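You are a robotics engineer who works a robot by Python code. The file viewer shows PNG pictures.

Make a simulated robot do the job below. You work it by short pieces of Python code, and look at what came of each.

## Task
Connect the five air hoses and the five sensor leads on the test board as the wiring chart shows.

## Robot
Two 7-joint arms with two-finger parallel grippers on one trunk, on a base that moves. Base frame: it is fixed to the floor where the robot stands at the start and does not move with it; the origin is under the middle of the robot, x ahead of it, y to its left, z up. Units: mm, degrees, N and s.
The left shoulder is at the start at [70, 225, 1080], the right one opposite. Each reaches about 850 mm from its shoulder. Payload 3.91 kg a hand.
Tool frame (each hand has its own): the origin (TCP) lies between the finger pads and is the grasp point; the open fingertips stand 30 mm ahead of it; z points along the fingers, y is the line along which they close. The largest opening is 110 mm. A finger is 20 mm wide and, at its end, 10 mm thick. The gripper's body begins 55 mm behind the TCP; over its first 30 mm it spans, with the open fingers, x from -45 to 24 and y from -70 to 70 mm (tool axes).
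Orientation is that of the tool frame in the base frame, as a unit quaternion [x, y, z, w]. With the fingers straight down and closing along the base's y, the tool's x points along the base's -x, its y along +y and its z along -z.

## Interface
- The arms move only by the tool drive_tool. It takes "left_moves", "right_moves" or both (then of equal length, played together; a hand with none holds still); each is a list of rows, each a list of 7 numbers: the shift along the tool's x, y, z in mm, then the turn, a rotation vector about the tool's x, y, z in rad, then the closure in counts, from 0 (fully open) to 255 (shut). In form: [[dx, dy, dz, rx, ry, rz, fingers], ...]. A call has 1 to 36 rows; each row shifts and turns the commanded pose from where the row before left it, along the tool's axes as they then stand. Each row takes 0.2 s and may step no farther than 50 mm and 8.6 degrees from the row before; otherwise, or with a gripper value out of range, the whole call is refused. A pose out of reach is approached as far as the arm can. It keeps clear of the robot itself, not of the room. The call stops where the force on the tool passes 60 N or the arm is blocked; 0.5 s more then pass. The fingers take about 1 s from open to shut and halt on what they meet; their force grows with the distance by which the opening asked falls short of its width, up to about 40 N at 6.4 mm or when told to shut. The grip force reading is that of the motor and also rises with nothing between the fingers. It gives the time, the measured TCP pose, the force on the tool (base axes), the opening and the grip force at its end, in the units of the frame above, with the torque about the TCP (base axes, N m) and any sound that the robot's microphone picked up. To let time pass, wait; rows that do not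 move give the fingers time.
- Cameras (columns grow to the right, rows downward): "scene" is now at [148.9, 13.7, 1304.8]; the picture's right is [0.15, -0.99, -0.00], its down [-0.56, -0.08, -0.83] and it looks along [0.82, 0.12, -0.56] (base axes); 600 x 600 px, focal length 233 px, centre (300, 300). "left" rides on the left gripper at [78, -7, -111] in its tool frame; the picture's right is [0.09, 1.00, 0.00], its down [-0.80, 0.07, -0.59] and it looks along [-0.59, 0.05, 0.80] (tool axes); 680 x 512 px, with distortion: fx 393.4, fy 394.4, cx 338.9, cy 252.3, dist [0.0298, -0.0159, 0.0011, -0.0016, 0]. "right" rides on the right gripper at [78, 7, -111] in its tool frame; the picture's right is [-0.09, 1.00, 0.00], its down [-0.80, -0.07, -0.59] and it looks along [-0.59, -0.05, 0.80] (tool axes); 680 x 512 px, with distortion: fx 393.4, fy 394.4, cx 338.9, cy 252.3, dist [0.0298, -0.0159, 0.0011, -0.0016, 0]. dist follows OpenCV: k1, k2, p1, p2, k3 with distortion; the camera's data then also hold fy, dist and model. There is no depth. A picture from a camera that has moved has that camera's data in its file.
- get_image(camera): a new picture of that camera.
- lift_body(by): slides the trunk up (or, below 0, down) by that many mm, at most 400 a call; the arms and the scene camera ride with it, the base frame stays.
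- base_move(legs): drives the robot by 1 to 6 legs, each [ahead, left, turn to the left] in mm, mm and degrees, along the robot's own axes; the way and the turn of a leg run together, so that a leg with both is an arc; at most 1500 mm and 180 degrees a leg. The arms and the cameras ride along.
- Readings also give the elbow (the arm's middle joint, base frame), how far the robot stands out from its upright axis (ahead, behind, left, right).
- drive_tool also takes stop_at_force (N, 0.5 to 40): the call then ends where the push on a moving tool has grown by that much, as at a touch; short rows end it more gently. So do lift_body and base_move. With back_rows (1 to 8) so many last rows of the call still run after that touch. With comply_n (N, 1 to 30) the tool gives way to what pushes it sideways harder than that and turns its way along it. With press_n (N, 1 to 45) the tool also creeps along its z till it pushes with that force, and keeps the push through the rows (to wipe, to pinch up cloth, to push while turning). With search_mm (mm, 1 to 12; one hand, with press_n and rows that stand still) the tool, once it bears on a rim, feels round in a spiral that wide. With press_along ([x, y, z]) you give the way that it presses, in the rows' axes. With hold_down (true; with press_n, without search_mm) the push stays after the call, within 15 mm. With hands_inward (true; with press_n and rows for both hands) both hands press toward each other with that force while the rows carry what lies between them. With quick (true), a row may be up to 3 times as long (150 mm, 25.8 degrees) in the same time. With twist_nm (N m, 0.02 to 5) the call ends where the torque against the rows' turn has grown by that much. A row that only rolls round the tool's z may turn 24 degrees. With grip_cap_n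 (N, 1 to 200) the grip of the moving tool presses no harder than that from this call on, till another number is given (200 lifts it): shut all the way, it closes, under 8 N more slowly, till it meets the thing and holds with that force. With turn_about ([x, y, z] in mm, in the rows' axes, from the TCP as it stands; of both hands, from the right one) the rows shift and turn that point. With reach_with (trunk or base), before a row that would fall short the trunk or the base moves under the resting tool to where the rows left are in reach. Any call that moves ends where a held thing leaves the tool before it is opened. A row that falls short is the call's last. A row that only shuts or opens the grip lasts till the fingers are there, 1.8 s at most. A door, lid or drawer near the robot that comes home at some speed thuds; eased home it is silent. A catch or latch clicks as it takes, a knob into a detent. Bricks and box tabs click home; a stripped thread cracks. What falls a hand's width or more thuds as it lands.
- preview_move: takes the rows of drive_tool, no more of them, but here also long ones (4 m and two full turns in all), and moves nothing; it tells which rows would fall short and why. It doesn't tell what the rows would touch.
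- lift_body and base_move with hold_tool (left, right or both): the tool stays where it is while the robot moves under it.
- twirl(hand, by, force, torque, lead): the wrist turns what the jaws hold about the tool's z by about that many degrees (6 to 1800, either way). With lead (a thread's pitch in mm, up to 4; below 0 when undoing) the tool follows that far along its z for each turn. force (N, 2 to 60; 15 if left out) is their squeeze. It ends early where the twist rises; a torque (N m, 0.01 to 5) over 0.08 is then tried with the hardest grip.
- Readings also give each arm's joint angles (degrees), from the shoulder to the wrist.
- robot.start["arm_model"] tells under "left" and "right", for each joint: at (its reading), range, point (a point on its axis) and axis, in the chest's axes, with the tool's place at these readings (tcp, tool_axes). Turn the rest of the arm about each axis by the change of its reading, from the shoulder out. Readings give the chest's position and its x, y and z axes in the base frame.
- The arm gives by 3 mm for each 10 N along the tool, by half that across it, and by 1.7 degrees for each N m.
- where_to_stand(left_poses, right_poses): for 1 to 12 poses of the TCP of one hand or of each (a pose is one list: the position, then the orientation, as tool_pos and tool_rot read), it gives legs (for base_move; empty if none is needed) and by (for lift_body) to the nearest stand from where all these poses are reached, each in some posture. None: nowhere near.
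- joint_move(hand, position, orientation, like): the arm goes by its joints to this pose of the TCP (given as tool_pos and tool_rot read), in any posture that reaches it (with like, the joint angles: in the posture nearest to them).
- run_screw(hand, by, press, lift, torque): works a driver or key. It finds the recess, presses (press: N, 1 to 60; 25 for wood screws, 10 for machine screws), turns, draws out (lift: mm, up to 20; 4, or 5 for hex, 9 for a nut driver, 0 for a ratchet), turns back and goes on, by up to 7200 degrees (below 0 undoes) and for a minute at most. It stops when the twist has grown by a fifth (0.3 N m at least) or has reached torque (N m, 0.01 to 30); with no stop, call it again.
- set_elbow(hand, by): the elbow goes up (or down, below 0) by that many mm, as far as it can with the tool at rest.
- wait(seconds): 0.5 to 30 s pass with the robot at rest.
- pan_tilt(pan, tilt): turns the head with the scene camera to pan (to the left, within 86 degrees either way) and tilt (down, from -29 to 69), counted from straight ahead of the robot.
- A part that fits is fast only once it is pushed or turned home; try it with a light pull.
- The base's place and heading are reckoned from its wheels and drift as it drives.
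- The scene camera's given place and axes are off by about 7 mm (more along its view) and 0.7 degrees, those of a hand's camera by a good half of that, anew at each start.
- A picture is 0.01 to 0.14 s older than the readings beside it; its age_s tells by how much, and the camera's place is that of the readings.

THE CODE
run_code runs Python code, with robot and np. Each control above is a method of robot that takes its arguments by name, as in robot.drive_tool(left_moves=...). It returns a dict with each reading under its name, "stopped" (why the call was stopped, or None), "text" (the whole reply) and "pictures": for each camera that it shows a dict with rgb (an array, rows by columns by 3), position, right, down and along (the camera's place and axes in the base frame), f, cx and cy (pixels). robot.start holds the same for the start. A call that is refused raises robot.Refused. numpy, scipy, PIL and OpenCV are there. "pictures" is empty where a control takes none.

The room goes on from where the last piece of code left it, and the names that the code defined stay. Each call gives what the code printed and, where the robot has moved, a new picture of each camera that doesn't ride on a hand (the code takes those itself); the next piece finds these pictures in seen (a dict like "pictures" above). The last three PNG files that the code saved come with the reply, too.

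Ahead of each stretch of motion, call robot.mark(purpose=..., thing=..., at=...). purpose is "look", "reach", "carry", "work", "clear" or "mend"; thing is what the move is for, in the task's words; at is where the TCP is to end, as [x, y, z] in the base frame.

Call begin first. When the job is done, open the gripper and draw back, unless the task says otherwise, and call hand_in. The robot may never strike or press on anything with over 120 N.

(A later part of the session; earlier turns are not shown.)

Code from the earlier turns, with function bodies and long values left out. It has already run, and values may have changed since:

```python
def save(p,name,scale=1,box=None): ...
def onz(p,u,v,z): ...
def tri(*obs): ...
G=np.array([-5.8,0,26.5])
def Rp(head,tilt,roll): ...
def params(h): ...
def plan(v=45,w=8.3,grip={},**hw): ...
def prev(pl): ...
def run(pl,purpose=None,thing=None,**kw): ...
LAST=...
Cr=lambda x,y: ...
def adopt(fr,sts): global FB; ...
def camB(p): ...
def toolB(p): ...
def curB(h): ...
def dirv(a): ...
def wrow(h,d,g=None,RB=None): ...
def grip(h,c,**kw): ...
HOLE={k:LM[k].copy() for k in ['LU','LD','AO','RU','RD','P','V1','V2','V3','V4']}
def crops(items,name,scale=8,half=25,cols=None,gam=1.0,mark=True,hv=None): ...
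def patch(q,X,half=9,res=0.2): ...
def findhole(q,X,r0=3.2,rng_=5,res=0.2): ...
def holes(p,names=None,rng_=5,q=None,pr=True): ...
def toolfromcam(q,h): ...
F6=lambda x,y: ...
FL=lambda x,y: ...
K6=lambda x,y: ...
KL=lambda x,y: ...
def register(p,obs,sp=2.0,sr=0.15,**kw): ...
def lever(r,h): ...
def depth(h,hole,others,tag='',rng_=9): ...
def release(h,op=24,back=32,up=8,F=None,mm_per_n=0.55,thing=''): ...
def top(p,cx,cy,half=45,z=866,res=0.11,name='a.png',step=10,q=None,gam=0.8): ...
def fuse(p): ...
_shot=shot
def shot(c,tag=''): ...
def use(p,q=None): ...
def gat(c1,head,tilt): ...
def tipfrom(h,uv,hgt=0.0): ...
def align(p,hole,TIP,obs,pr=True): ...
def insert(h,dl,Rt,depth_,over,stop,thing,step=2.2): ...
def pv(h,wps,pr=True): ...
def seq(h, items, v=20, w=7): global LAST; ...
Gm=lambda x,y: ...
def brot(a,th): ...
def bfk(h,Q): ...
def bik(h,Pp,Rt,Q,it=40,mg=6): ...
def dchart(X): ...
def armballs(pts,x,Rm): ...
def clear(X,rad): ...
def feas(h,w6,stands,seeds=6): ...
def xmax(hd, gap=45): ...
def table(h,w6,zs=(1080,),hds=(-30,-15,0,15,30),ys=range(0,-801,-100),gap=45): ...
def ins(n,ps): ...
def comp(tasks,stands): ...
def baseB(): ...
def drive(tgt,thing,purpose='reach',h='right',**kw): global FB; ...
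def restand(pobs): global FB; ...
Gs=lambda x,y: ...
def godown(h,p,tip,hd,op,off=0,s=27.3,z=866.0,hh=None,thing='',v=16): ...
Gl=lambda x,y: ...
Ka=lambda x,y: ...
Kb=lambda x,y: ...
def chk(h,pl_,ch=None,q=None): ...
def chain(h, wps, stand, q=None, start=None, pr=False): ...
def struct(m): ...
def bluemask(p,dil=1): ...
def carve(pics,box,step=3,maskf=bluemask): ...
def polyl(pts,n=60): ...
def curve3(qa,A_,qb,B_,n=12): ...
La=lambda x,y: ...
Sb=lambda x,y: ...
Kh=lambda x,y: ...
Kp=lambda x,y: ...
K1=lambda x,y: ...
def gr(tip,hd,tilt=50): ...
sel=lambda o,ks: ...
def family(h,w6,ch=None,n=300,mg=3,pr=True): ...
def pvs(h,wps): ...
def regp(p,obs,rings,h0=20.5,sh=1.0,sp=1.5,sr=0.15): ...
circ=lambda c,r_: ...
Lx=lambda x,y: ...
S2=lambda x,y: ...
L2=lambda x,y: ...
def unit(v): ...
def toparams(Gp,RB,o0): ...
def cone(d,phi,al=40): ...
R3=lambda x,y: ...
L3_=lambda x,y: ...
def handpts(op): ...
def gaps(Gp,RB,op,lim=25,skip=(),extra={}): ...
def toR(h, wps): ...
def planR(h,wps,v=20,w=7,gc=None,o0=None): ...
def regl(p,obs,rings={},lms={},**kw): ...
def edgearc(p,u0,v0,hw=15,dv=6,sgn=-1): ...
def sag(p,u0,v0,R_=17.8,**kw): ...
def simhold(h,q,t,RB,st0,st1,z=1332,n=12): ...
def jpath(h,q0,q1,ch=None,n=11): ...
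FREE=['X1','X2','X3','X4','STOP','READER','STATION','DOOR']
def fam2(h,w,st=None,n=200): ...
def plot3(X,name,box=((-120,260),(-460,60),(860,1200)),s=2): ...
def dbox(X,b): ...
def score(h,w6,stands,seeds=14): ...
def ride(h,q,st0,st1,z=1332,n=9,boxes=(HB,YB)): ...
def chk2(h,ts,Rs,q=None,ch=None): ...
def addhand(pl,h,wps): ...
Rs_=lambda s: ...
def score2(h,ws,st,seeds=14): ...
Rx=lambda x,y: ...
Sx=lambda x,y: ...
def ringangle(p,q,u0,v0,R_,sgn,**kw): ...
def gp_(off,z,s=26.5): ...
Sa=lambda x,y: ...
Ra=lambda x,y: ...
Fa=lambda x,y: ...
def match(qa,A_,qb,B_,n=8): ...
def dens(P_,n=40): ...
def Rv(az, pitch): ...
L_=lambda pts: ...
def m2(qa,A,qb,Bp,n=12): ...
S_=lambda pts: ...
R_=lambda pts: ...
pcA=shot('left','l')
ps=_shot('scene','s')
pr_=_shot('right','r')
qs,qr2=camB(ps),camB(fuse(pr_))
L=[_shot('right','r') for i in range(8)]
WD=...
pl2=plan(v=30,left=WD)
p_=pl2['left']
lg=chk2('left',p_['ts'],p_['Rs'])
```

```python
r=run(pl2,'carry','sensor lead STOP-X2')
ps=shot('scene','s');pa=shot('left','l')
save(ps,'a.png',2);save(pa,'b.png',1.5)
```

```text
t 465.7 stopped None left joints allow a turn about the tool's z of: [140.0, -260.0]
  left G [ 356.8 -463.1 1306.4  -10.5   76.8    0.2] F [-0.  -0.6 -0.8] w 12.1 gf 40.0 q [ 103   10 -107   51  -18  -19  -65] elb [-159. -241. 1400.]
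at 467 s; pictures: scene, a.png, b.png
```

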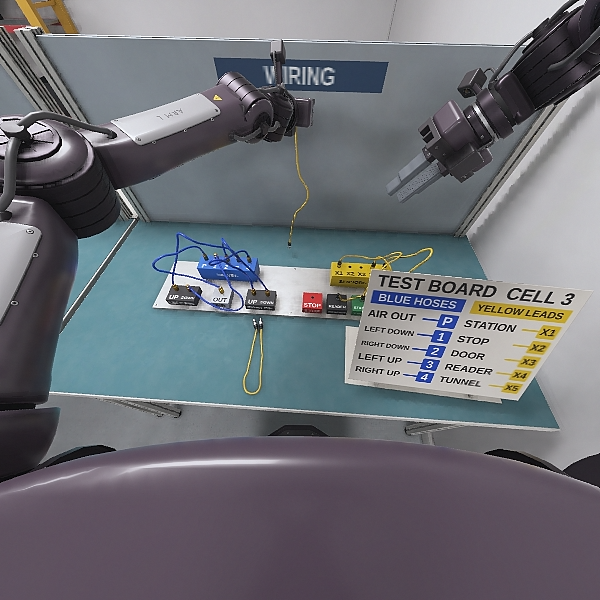

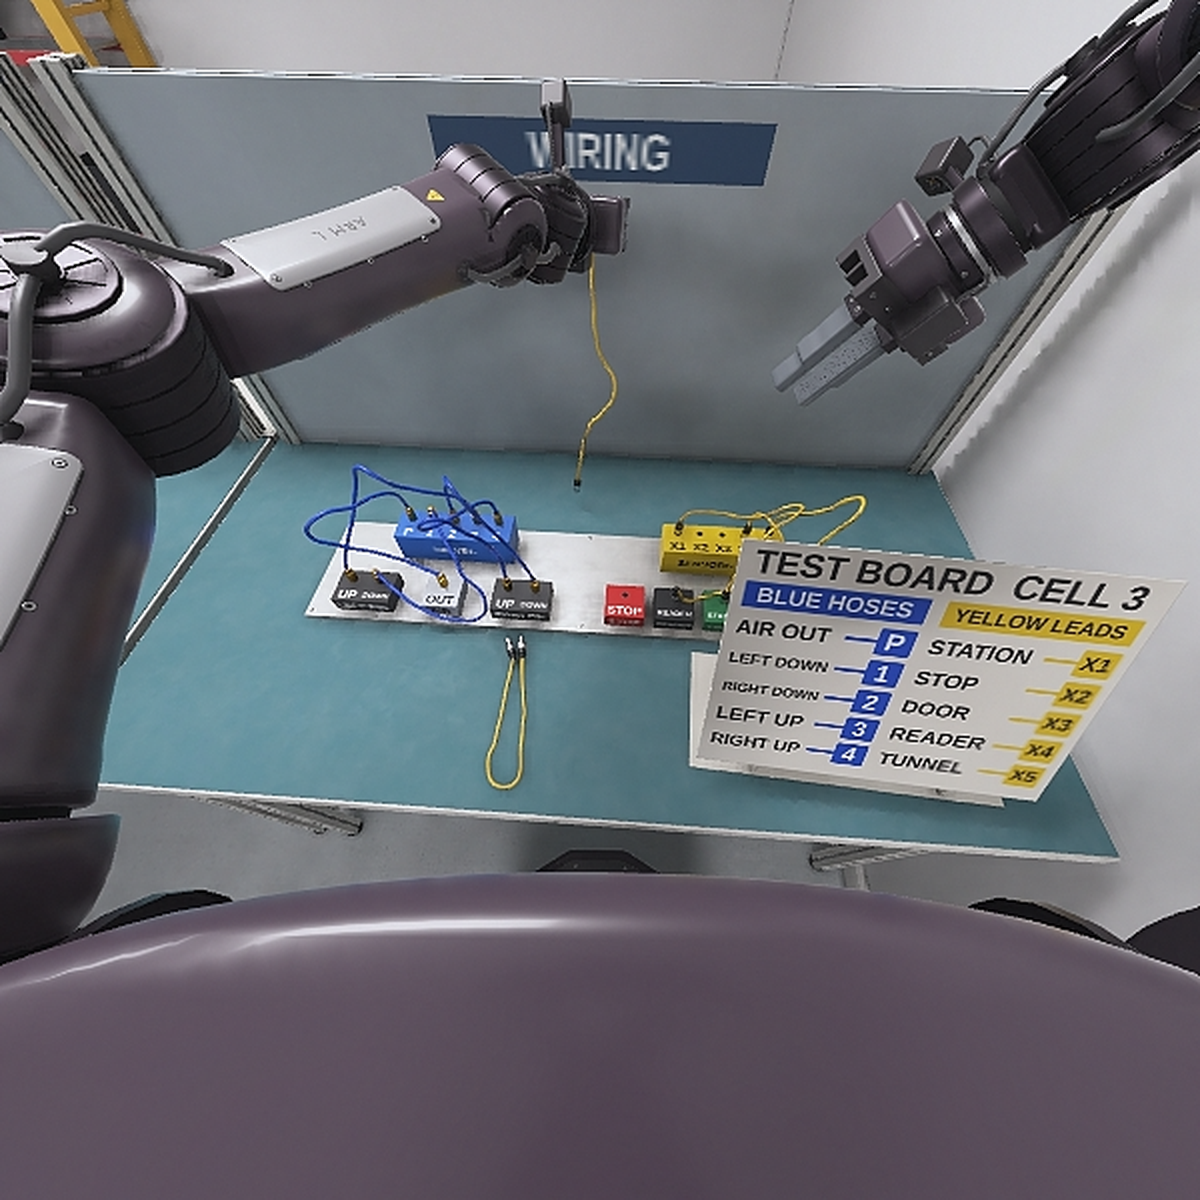

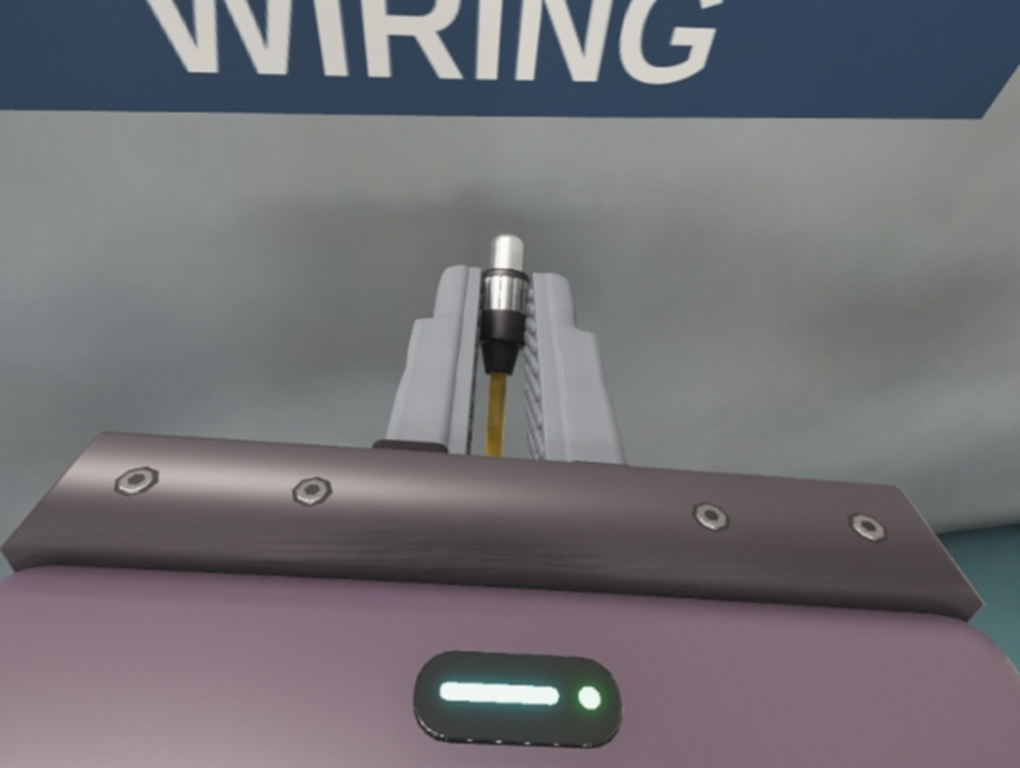

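```python
L=[_shot('scene','s') for i in range(3)]
crops([(p,(292,235)) for p in [ps]+L],'a.png',10,15,mark=False,hv=25)
qs=camB(ps);print(onz(qs,288.5,246,860),onz(qs,288.5,246,880))
```

```text
[ 330.95 -424.46  860.  ] [ 310.   -427.09  880.  ]
at 471 s; pictures: a.png
```

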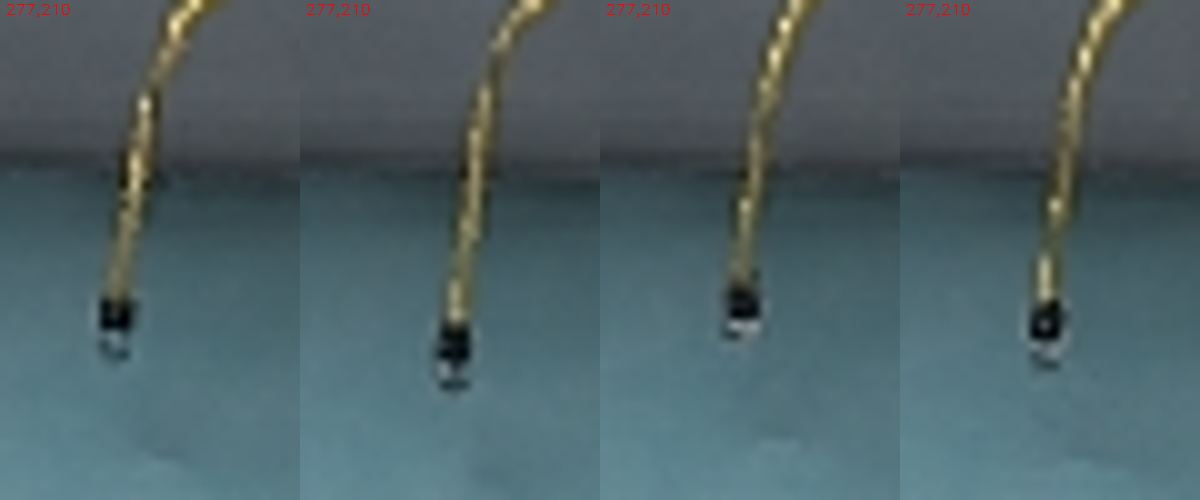

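```python
hov=HOLE['STOP']+[0,0,38]
WE=[[345,-467,1275,-11,75,0],[285,-478,1252,-11,66,0],[215,-490,1215,-11,52,-5],[150,-500,1155,-8,34,-40],[100,-510,1080,-5,24,-110],[72,-520,1005,-8,30,-170],[*hov,-20,40,-180]]
pl2=plan(v=26,w=8.3,left=WE);prev(pl2)
p_=pl2['left'];lg=chk2('left',p_['ts'],p_['Rs'])
for l,t_,R__ in list(zip(lg,p_['ts'],p_['Rs'].as_matrix()))[::3]: print((t_+R__@G).round(0),l[0].round(0),l[2][3].round(0),round(l[1]),gaps(t_+R__@G,R__,12,40))
```

```text
32 rows; every row is in reach
left chart 41 hoses 69 err 0 qmin [  68.    9. -106.   49.  -80.  -44.  -66.] qmax [102.  23. -83.  93. -18. -19. 130.] end [ 68.  23. -96.  93. -36. -44. 112.]
[ 357. -463. 1306.] [ 102.    9. -106.   49.  -18.  -19.  -66.] [-157. -246. 1395.] 0 
[ 317. -472. 1262.] [ 100.   14. -103.   61.  -24.  -24.  -65.] [-161. -219. 1388.] 0 
[ 243. -485. 1232.] [101.  18. -95.  73. -45. -27. -55.] [-166. -202. 1392.] 0 
[ 183. -495. 1189.] [ 98.  15. -87.  74. -65. -24. -35.] [-161. -214. 1379.] 0 
[ 154. -499. 1160.] [ 95.  12. -84.  72. -74. -23. -10.] [-156. -230. 1366.] 0 
[ 132. -503. 1132.] [ 92.  11. -83.  72. -78. -23.  16.] [-153. -237. 1353.] 0 
[ 116. -506. 1109.] [ 91.  10. -83.  72. -80. -22.  41.] [-152. -242. 1344.] 0 
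[ 102. -509. 1085.] [ 89.  10. -85.  73. -80. -22.  68.] [-152. -242. 1334.] 0 
[  91. -513. 1060.] [ 86.  11. -86.  77. -78. -25.  94.] [-154. -237. 1319.] 0 
[  81. -516. 1034.] [ 82.  13. -86.  81. -74. -31. 119.] [-158. -229. 1296.] 0 
[  64. -524.  975.] [ 72.  18. -90.  89. -57. -43. 126.] [-177. -200. 1248.] 0
at 472 s; pictures: scene
```

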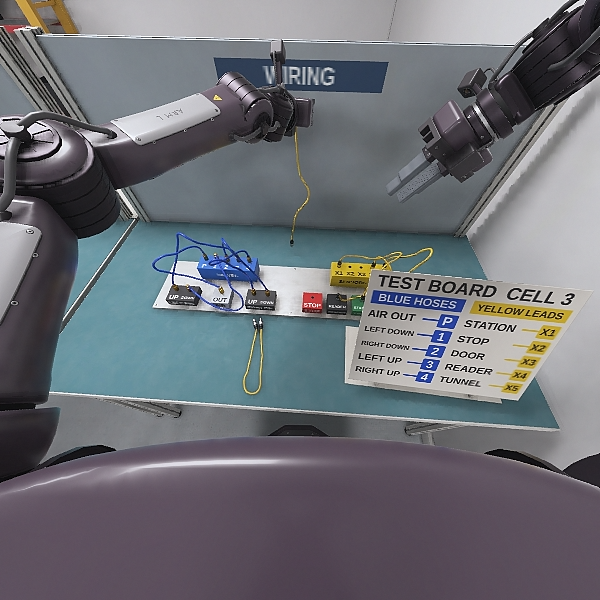

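```python
pl2=plan(v=26,w=8.3,left=WE[:4])
r=run(pl2,'carry','sensor lead STOP-X2')
ps=shot('scene','s');pa=shot('left','l')
crops([(ps,(295,230))],'a.png',7,70,mark=False,hv=80);save(pa,'b.png',1.5)
```

```text
t 475.4 stopped None left joints allow a turn about the tool's z of: [200.0, -180.0]
  left G [ 150.6 -501.1 1152.7   -8.2   34.2  -39.9] F [ 0.1 -0.2 -0.1] w 12.2 gf 40.1 q [ 98  13 -88  74 -73 -20  -4] elb [-160. -229. 1376.]
at 476 s; pictures: scene, a.png, b.png
```

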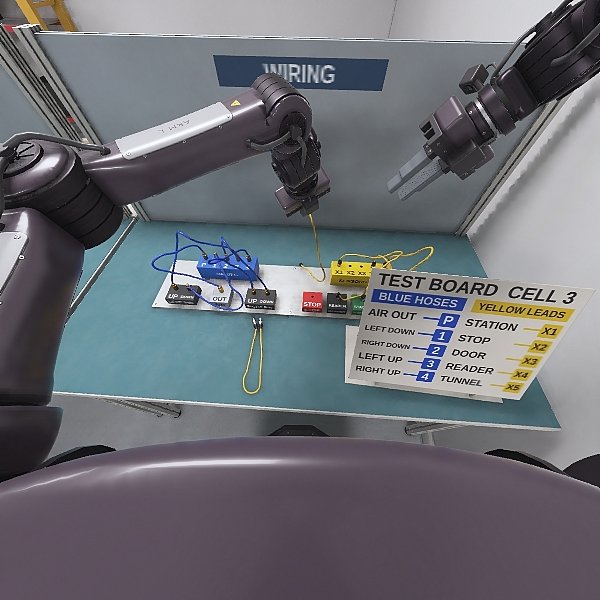

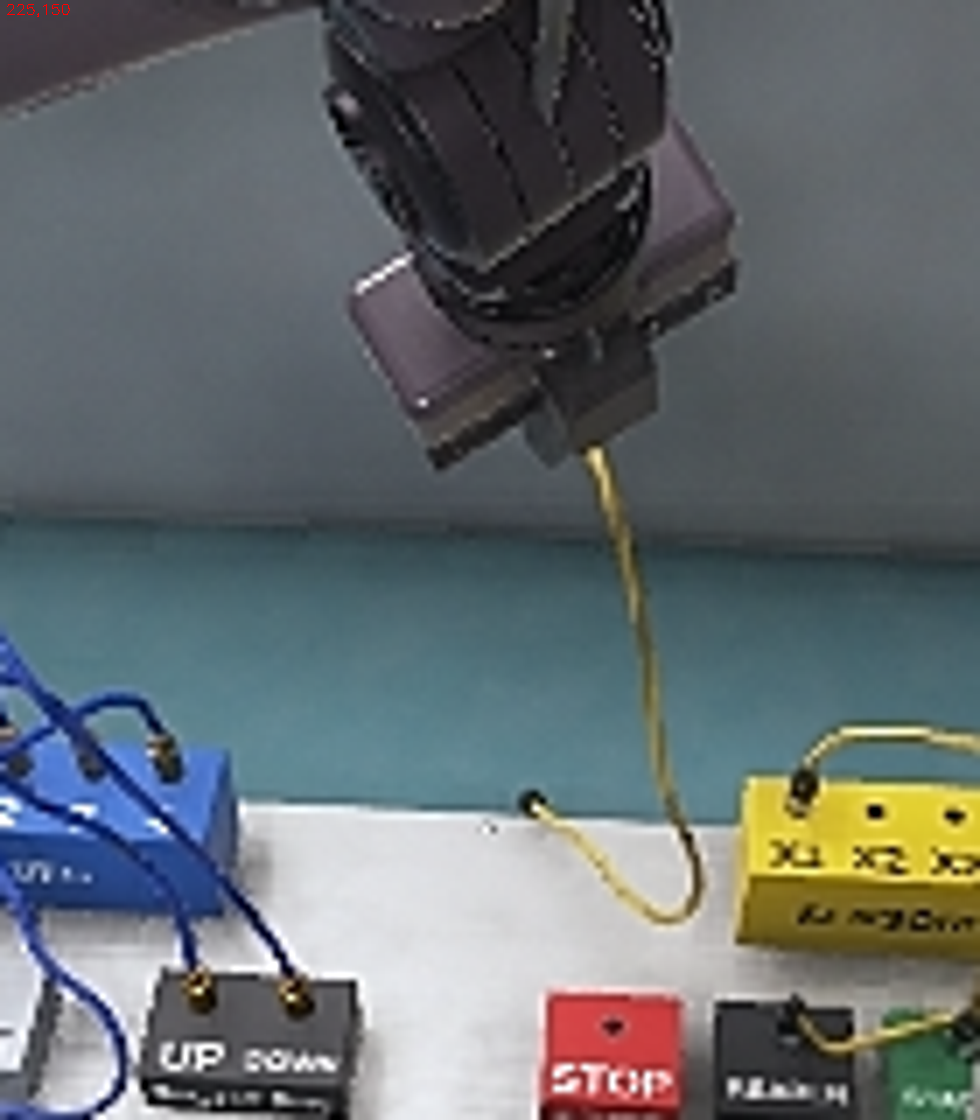

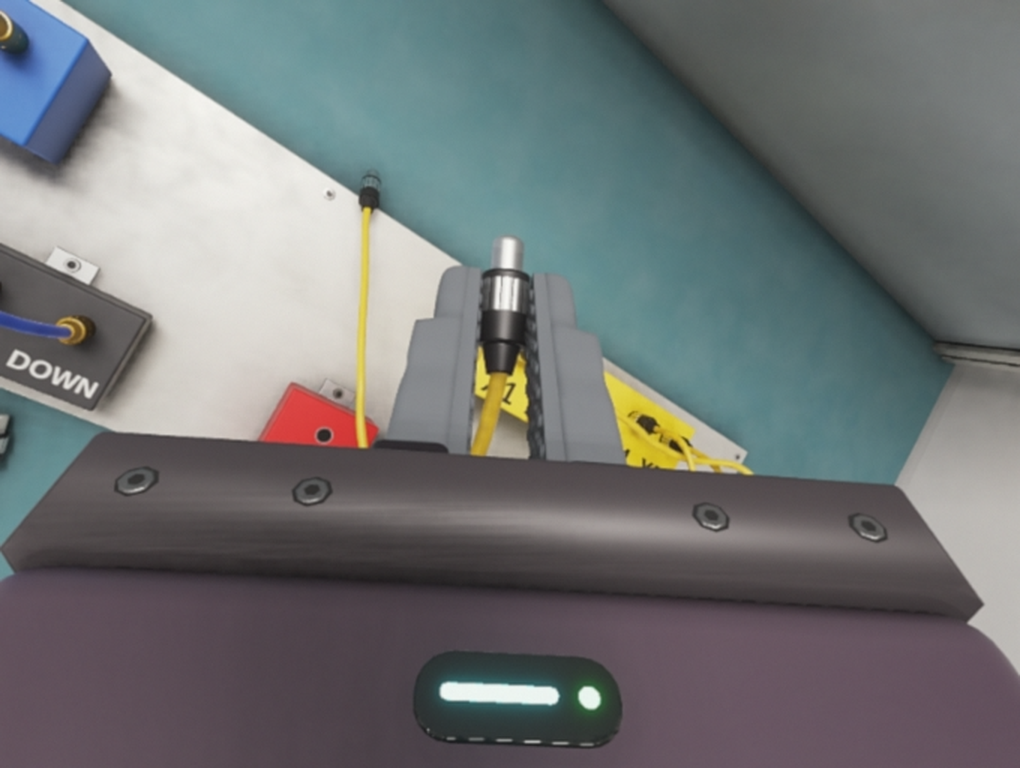

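```python
pr_=shot('right','r');qs,ql,qr2=camB(ps),camB(pa),camB(pr_)
S_=lambda pts:np.array(pts)/7+[225,150]
match(ql,np.array([(371,180),(368,208),(361,330),(362,440)])/1.5,qs,S_([(520,795),(535,805),(580,850),(620,895),(660,918),(690,905),(700,870),(675,810),(650,680),(620,530),(595,455)]),7)
save(pr_,'a.png',1.5)
```

```text
[ 230. -482.  859.] 0.1 [ 198. -491.  884.] 0.2 [ 170. -500.  906.] 0.1 [ 144. -509.  923.] 0.0 [ 120. -519.  936.] 0.1 [  97. -529.  947.] 0.2 [  77. -538.  965.] 0.1
at 476 s; pictures: a.png
```

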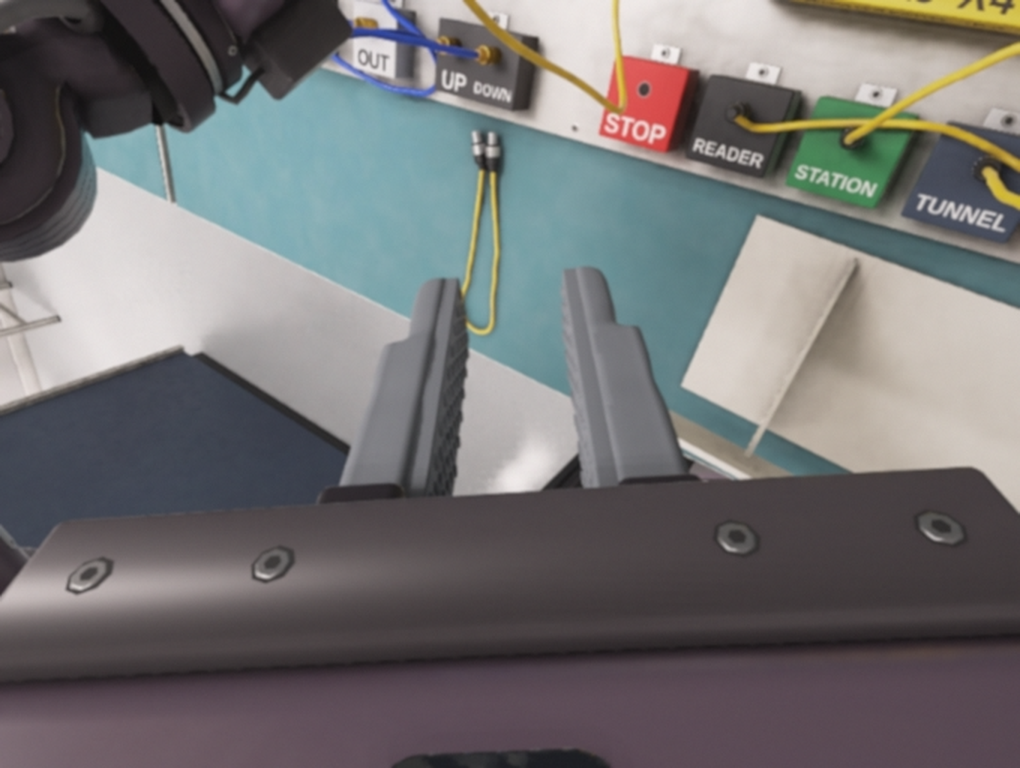

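```python
WE=[[175,-468,1160,-6,36,-80],[178,-460,1150,-4,33,-130],[150,-470,1105,-4,28,-180]]
pl2=plan(v=26,w=8.3,left=WE);prev(pl2)
p_=pl2['left'];lg=chk2('left',p_['ts'],p_['Rs'])
r=run(pl2,'carry','sensor lead STOP-X2')
ps=shot('scene','s');pa=shot('left','l')
crops([(ps,(295,230))],'a.png',7,70,mark=False,hv=80);save(pa,'b.png',1.5)
```

```text
19 rows; every row is in reach
left chart 139 hoses 60 err 0 qmin [ 86.  12. -89.  67. -79. -28.  -4.] qmax [ 98.  16. -77.  73. -71. -19. 132.] end [ 86.  13. -77.  69. -79. -28. 132.]
t 479.8 stopped None left joints allow a turn about the tool's z of: [340.0, -40.0]
  left G [ 150.8 -468.7 1104.    -3.8   27.9 -179.9] F [ 0.2 -0.2 -0.1] w 12.2 gf 40.4 q [ 91  14 -85  71 -76 -22 136] elb [-160. -222. 1341.]
at 480 s; pictures: scene, a.png, b.png
```

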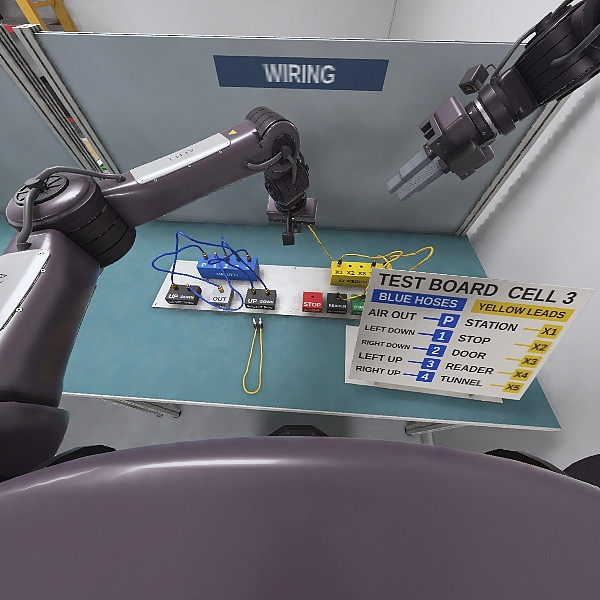

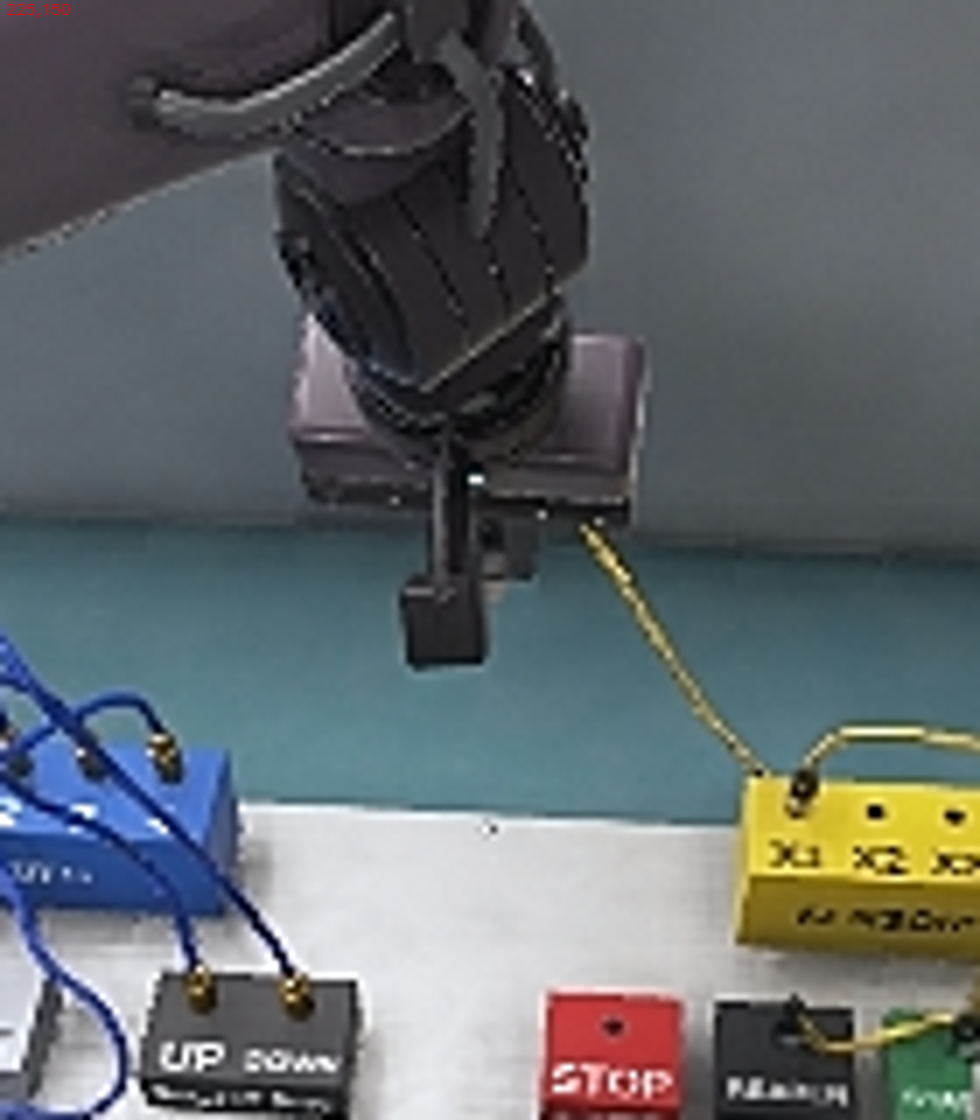

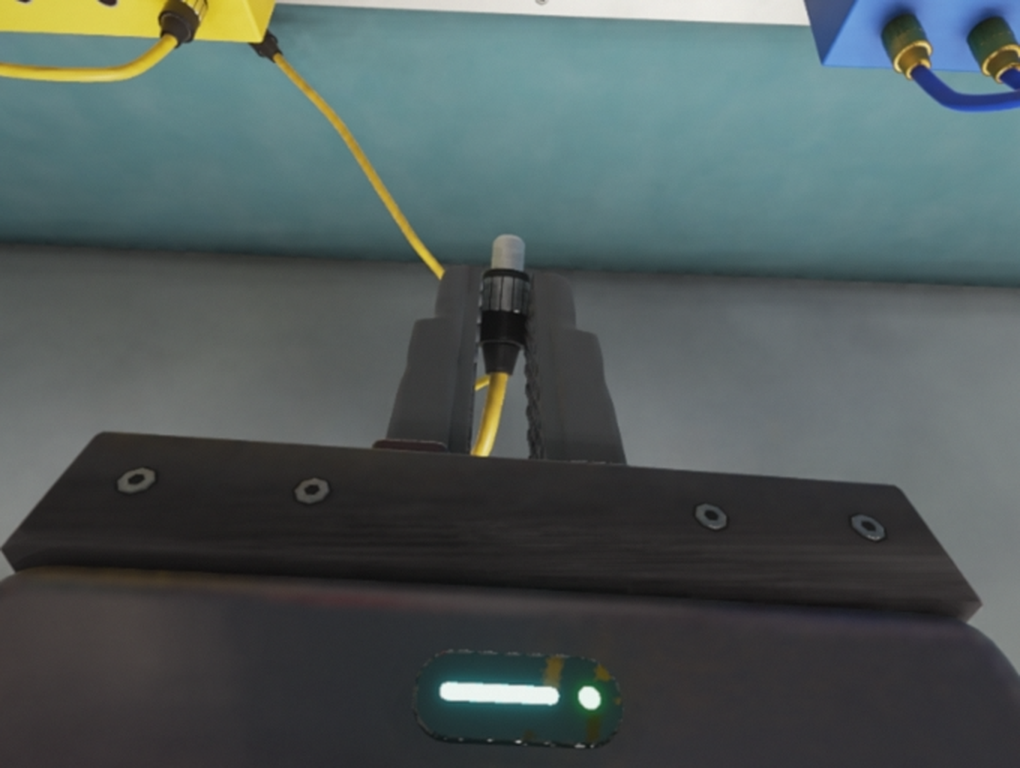

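```python
pr_=shot('right','r');qs,ql,qr2=camB(ps),camB(pa),camB(pr_)
match(ql,np.array([(262,45),(275,57),(330,115),(375,180),(410,235),(440,275)])/1.5,qs,S_([(790,810),(762,775),(705,705),(640,605),(585,525),(560,485)]),7)
crops([(pa,(260,150))],'b.png',4,130,mark=False,hv=150,gam=0.7);save(pr_,'a.png',1.5)
```

```text
[ 211. -601.  908.] 0.0 [ 230. -590.  908.] 0.0 [ 248. -576.  913.] 0.0 [ 254. -558.  936.] 0.0 [ 263. -542.  956.] 0.1 [ 268. -525.  980.] 0.1 [ 282. -509.  994.] 0.2
at 480 s; pictures: b.png, a.png
```

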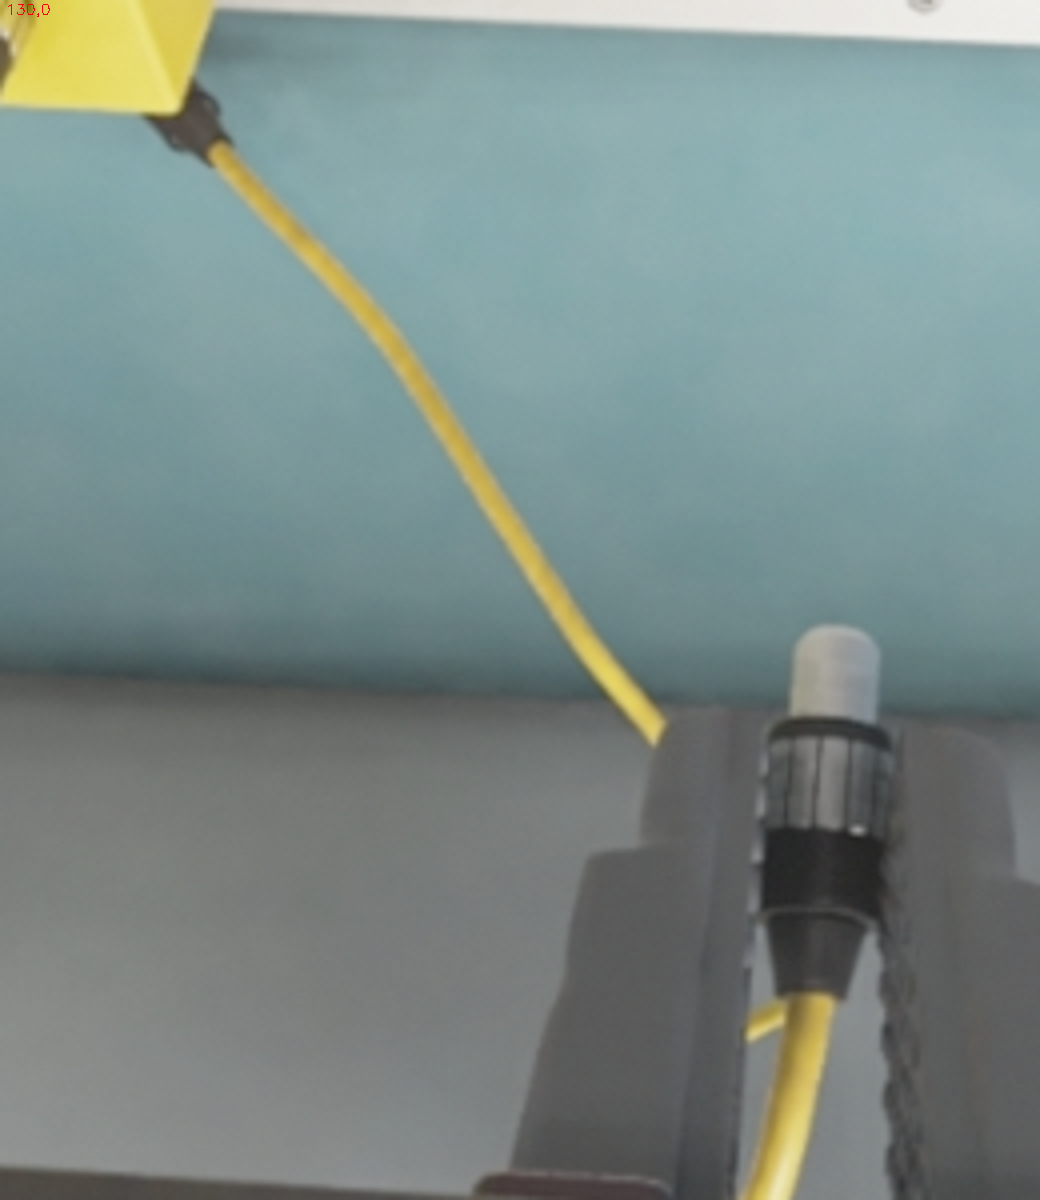

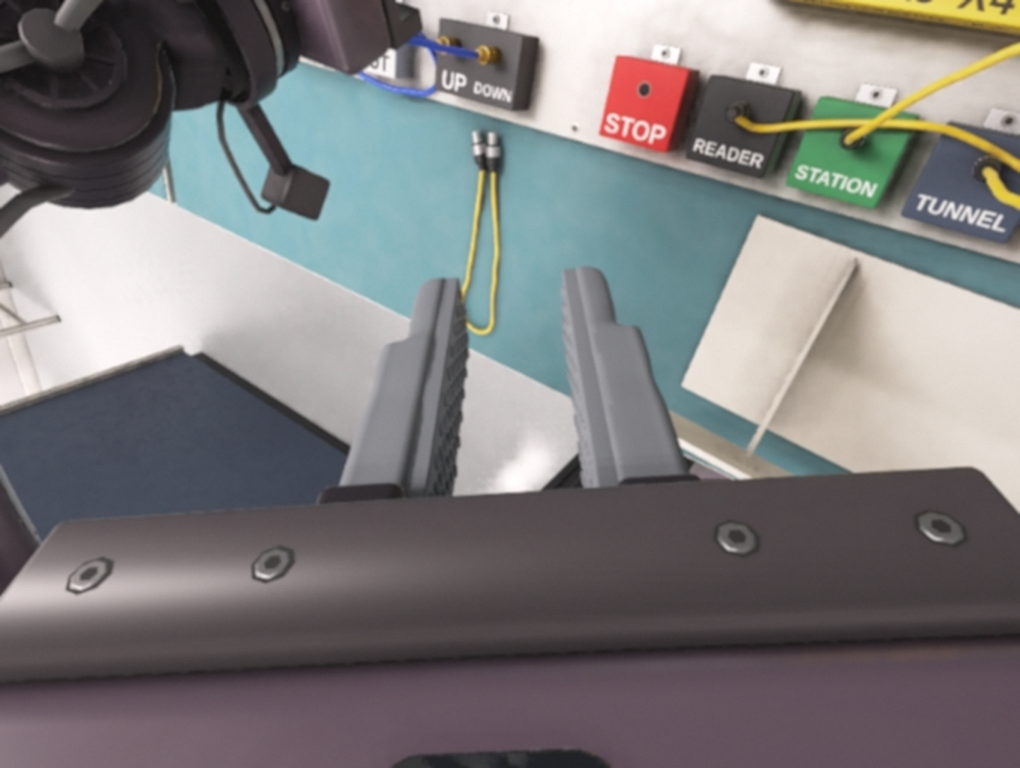

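```python
WE=[[172,-442,1075,6,32,-180],[172,-432,1015,12,38,-180]]
pl2=plan(v=18,w=6,left=WE);prev(pl2)
p_=pl2['left'];lg=chk2('left',p_['ts'],p_['Rs'])
print(gaps(WE[-1][:3],Rp(*WE[-1][3:]),12,70))
if lg[-1][0][6]<168:
    r=run(pl2,'carry','sensor lead STOP-X2')
    ps=shot('scene','s');pa=shot('left','l')
    crops([(ps,(295,230))],'a.png',7,70,mark=False,hv=80);save(pa,'b.png',1.5)
```

```text
7 rows; every row is in reach
left chart 126 hoses 10 err 0 qmin [ 79.  13. -89.  67. -76. -42. 135.] qmax [ 91.  14. -85.  70. -63. -22. 144.] end [ 79.  14. -89.  69. -63. -42. 143.]

t 482.2 stopped None left joints allow a turn about the tool's z of: [350.0, -180.0]
  left G [ 172.1 -432.4 1014.2   11.7   38.3 -180.4] F [0.  0.1 0.1] w 12.2 gf 40.2 q [ 82  14 -93  71 -62 -40 147] elb [-165. -220. 1290.]
at 482 s; pictures: scene, a.png, b.png
```

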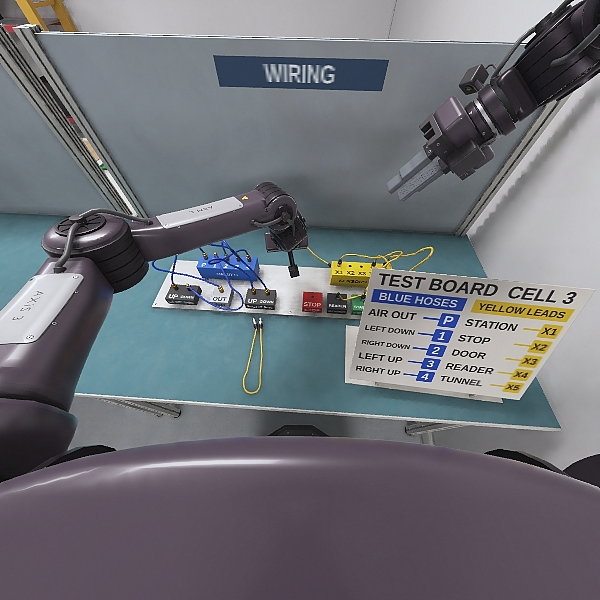

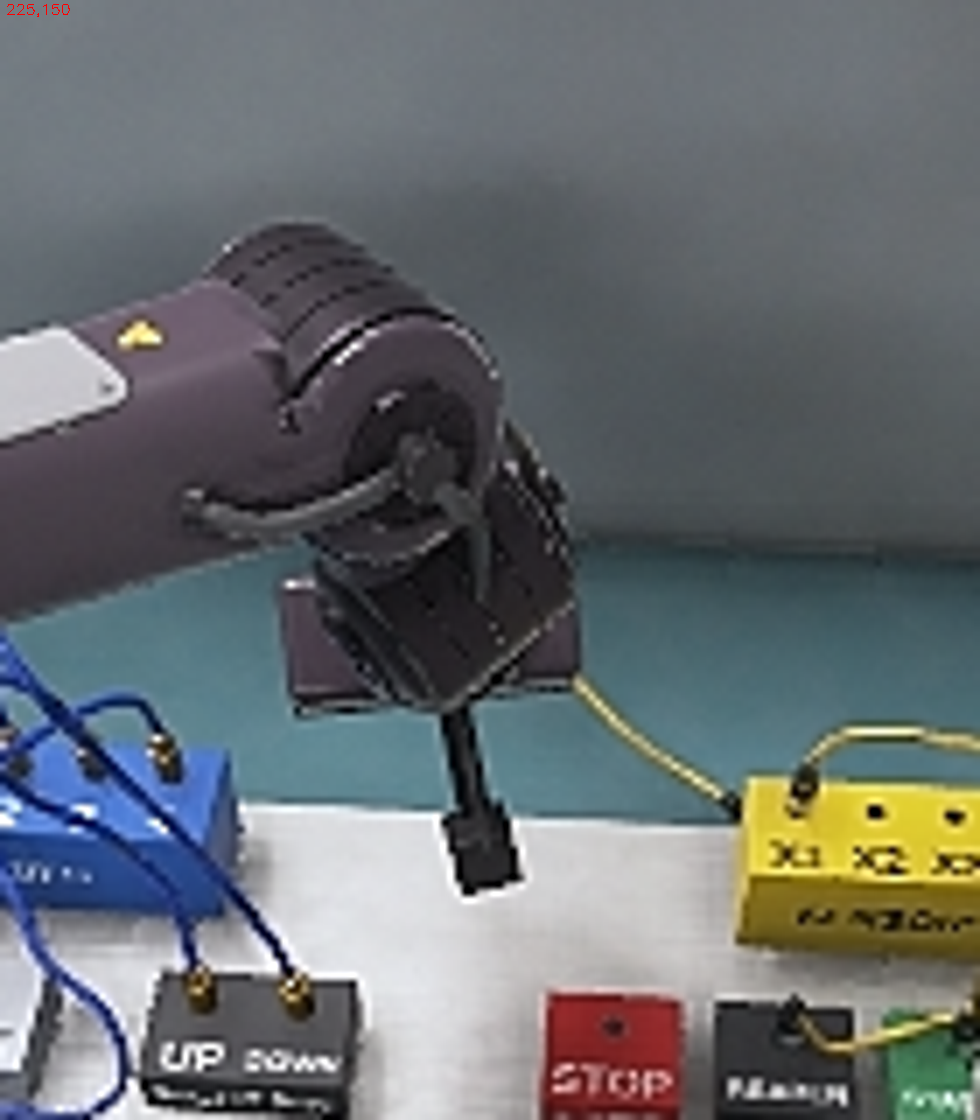

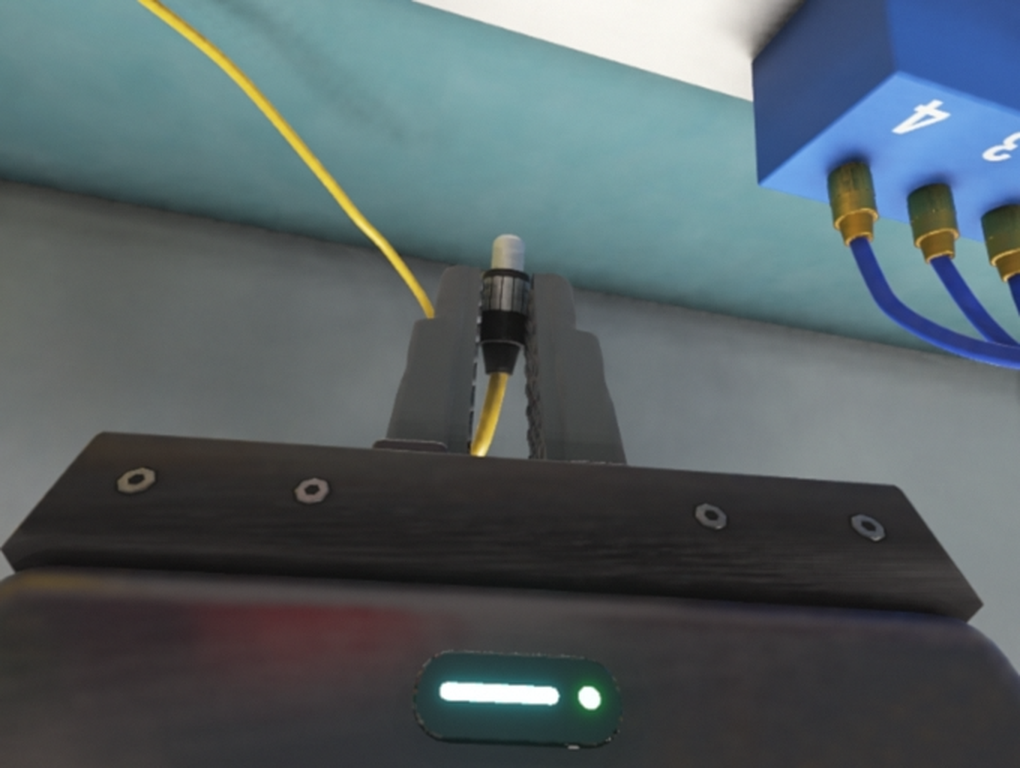

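```python
WE=[[115,-478,1003,-4,40,-180],[68,-520,972,-20,40,-180],[*hov,-24,40,-180]]
pl2=plan(v=20,w=6,left=WE);prev(pl2)
p_=pl2['left'];lg=chk2('left',p_['ts'],p_['Rs'])
r=run(pl2,'carry','sensor lead STOP-X2')
ps=shot('scene','s');pa=shot('left','l')
o=holes(pa,FREE,8)
crops([(ps,(305,270))],'a.png',8,60,mark=False,hv=60);save(pa,'b.png',1.5)
crops([(pa,(340,165))],'c.png',8,70,gam=0.8,mark=False,hv=60)
```

```text
10 rows; every row is in reach
left chart 49 hoses 11 err 0 qmin [ 70.  14. -98.  70. -62. -44. 109.] qmax [ 81.  25. -90.  95. -34. -40. 145.] end [ 70.  25. -98.  94. -34. -40. 109.]
t 484.8 stopped None left joints allow a turn about the tool's z of: [320.0, -180.0]
  left G [  56.3 -526.6  939.7  -24.3   39.6 -180.5] F [ 0.8  0.4 -0.6] w 12.1 gf 39.9 q [  80   23 -109   95  -34  -36  120] elb [-177. -173. 1273.]
X2 [-1.9  1.5] 0.28 0.62 | X3 [-2.3  2.2] 0.23 0.61 | STOP [ 1.6 -1.1] 0.82 0.86 |
at 485 s; pictures: scene, a.png, b.png, c.png
```

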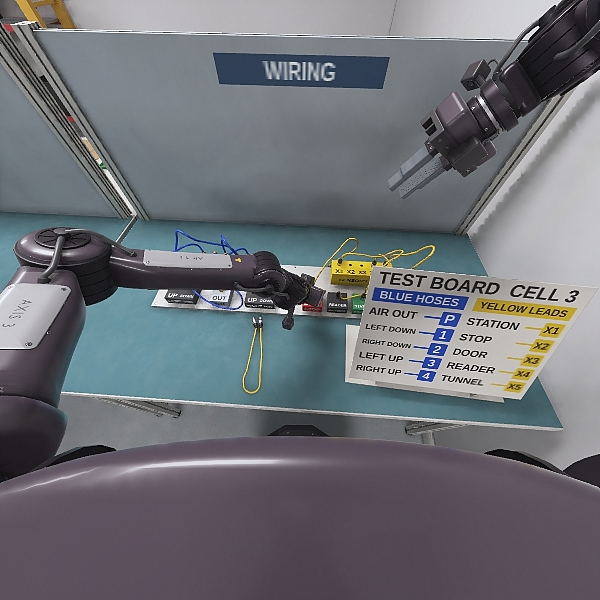

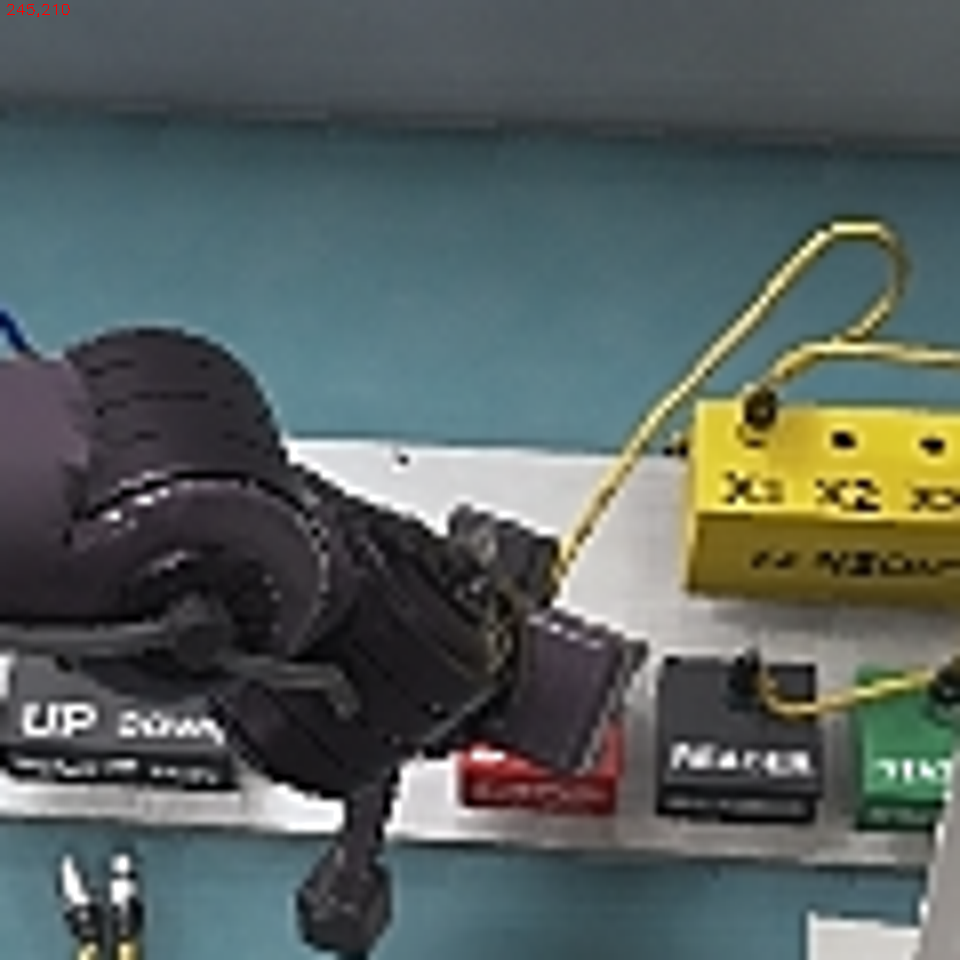

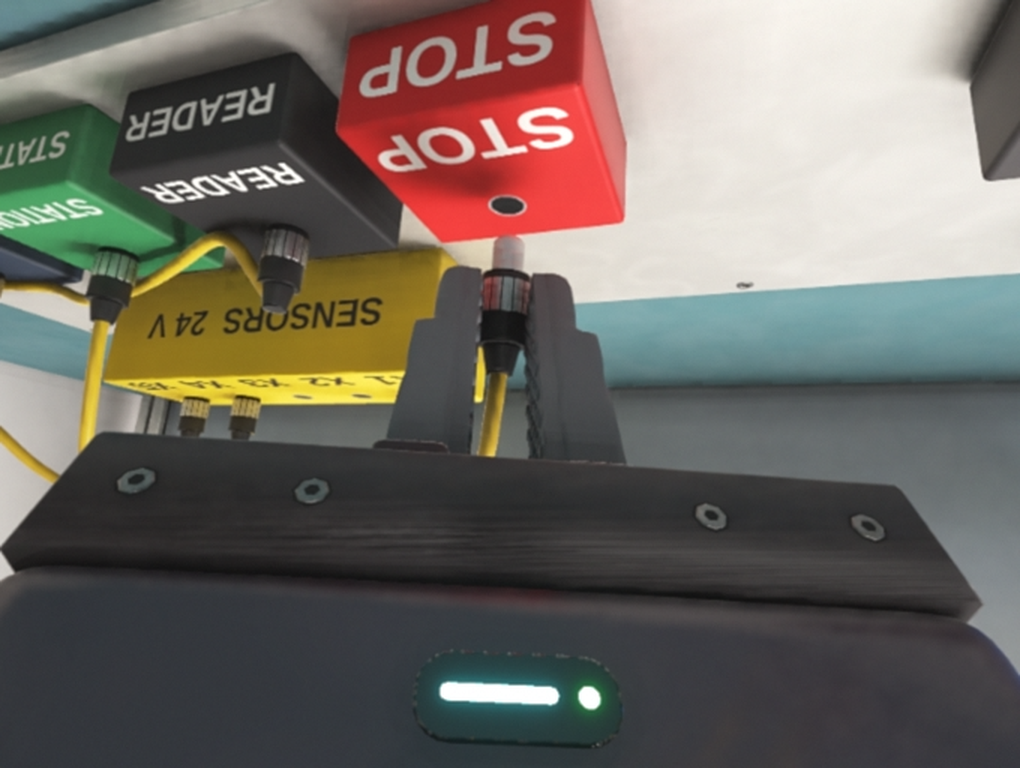

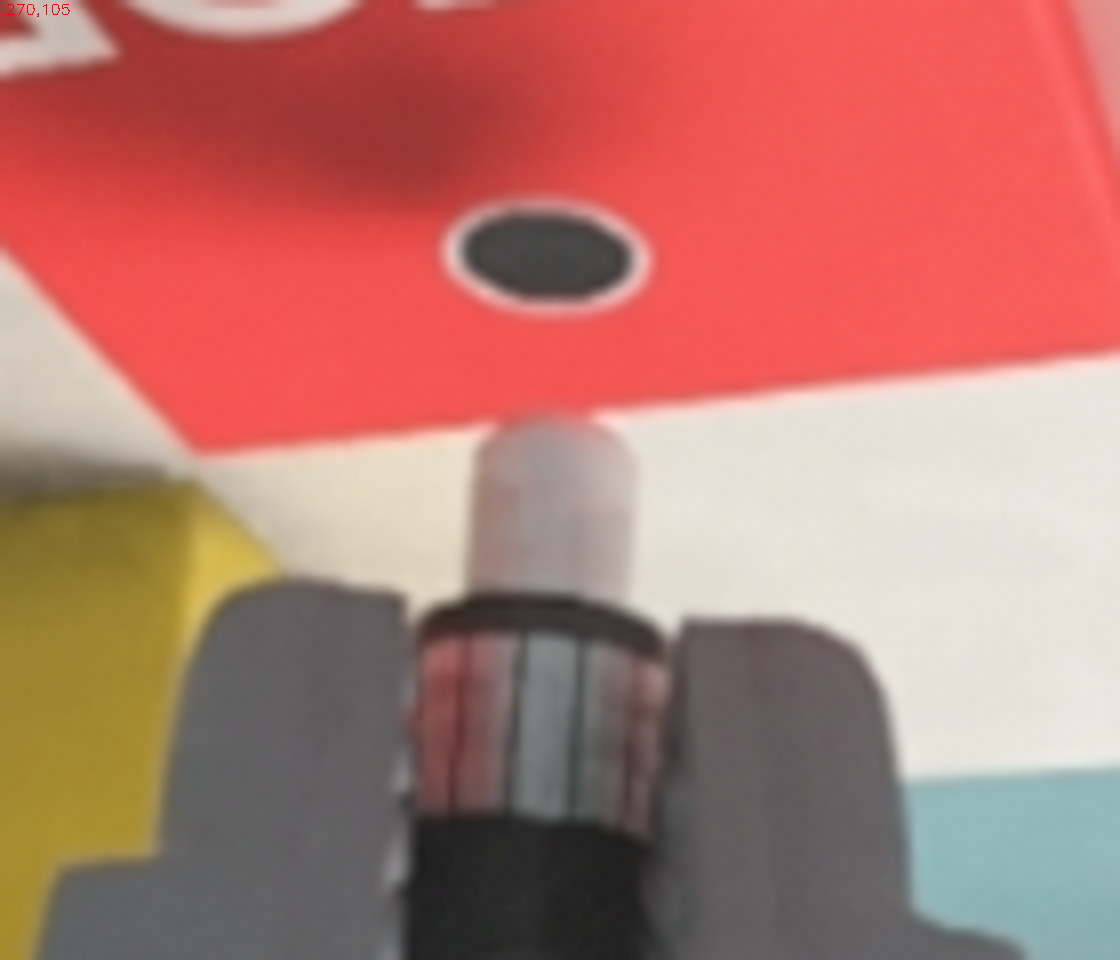

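```python
crops([(pa,(338,205)),(pcA,(338,205))],'a.png',9,32,gam=0.7,mark=False,hv=60)
```

```text
at 485 s; pictures: a.png
```

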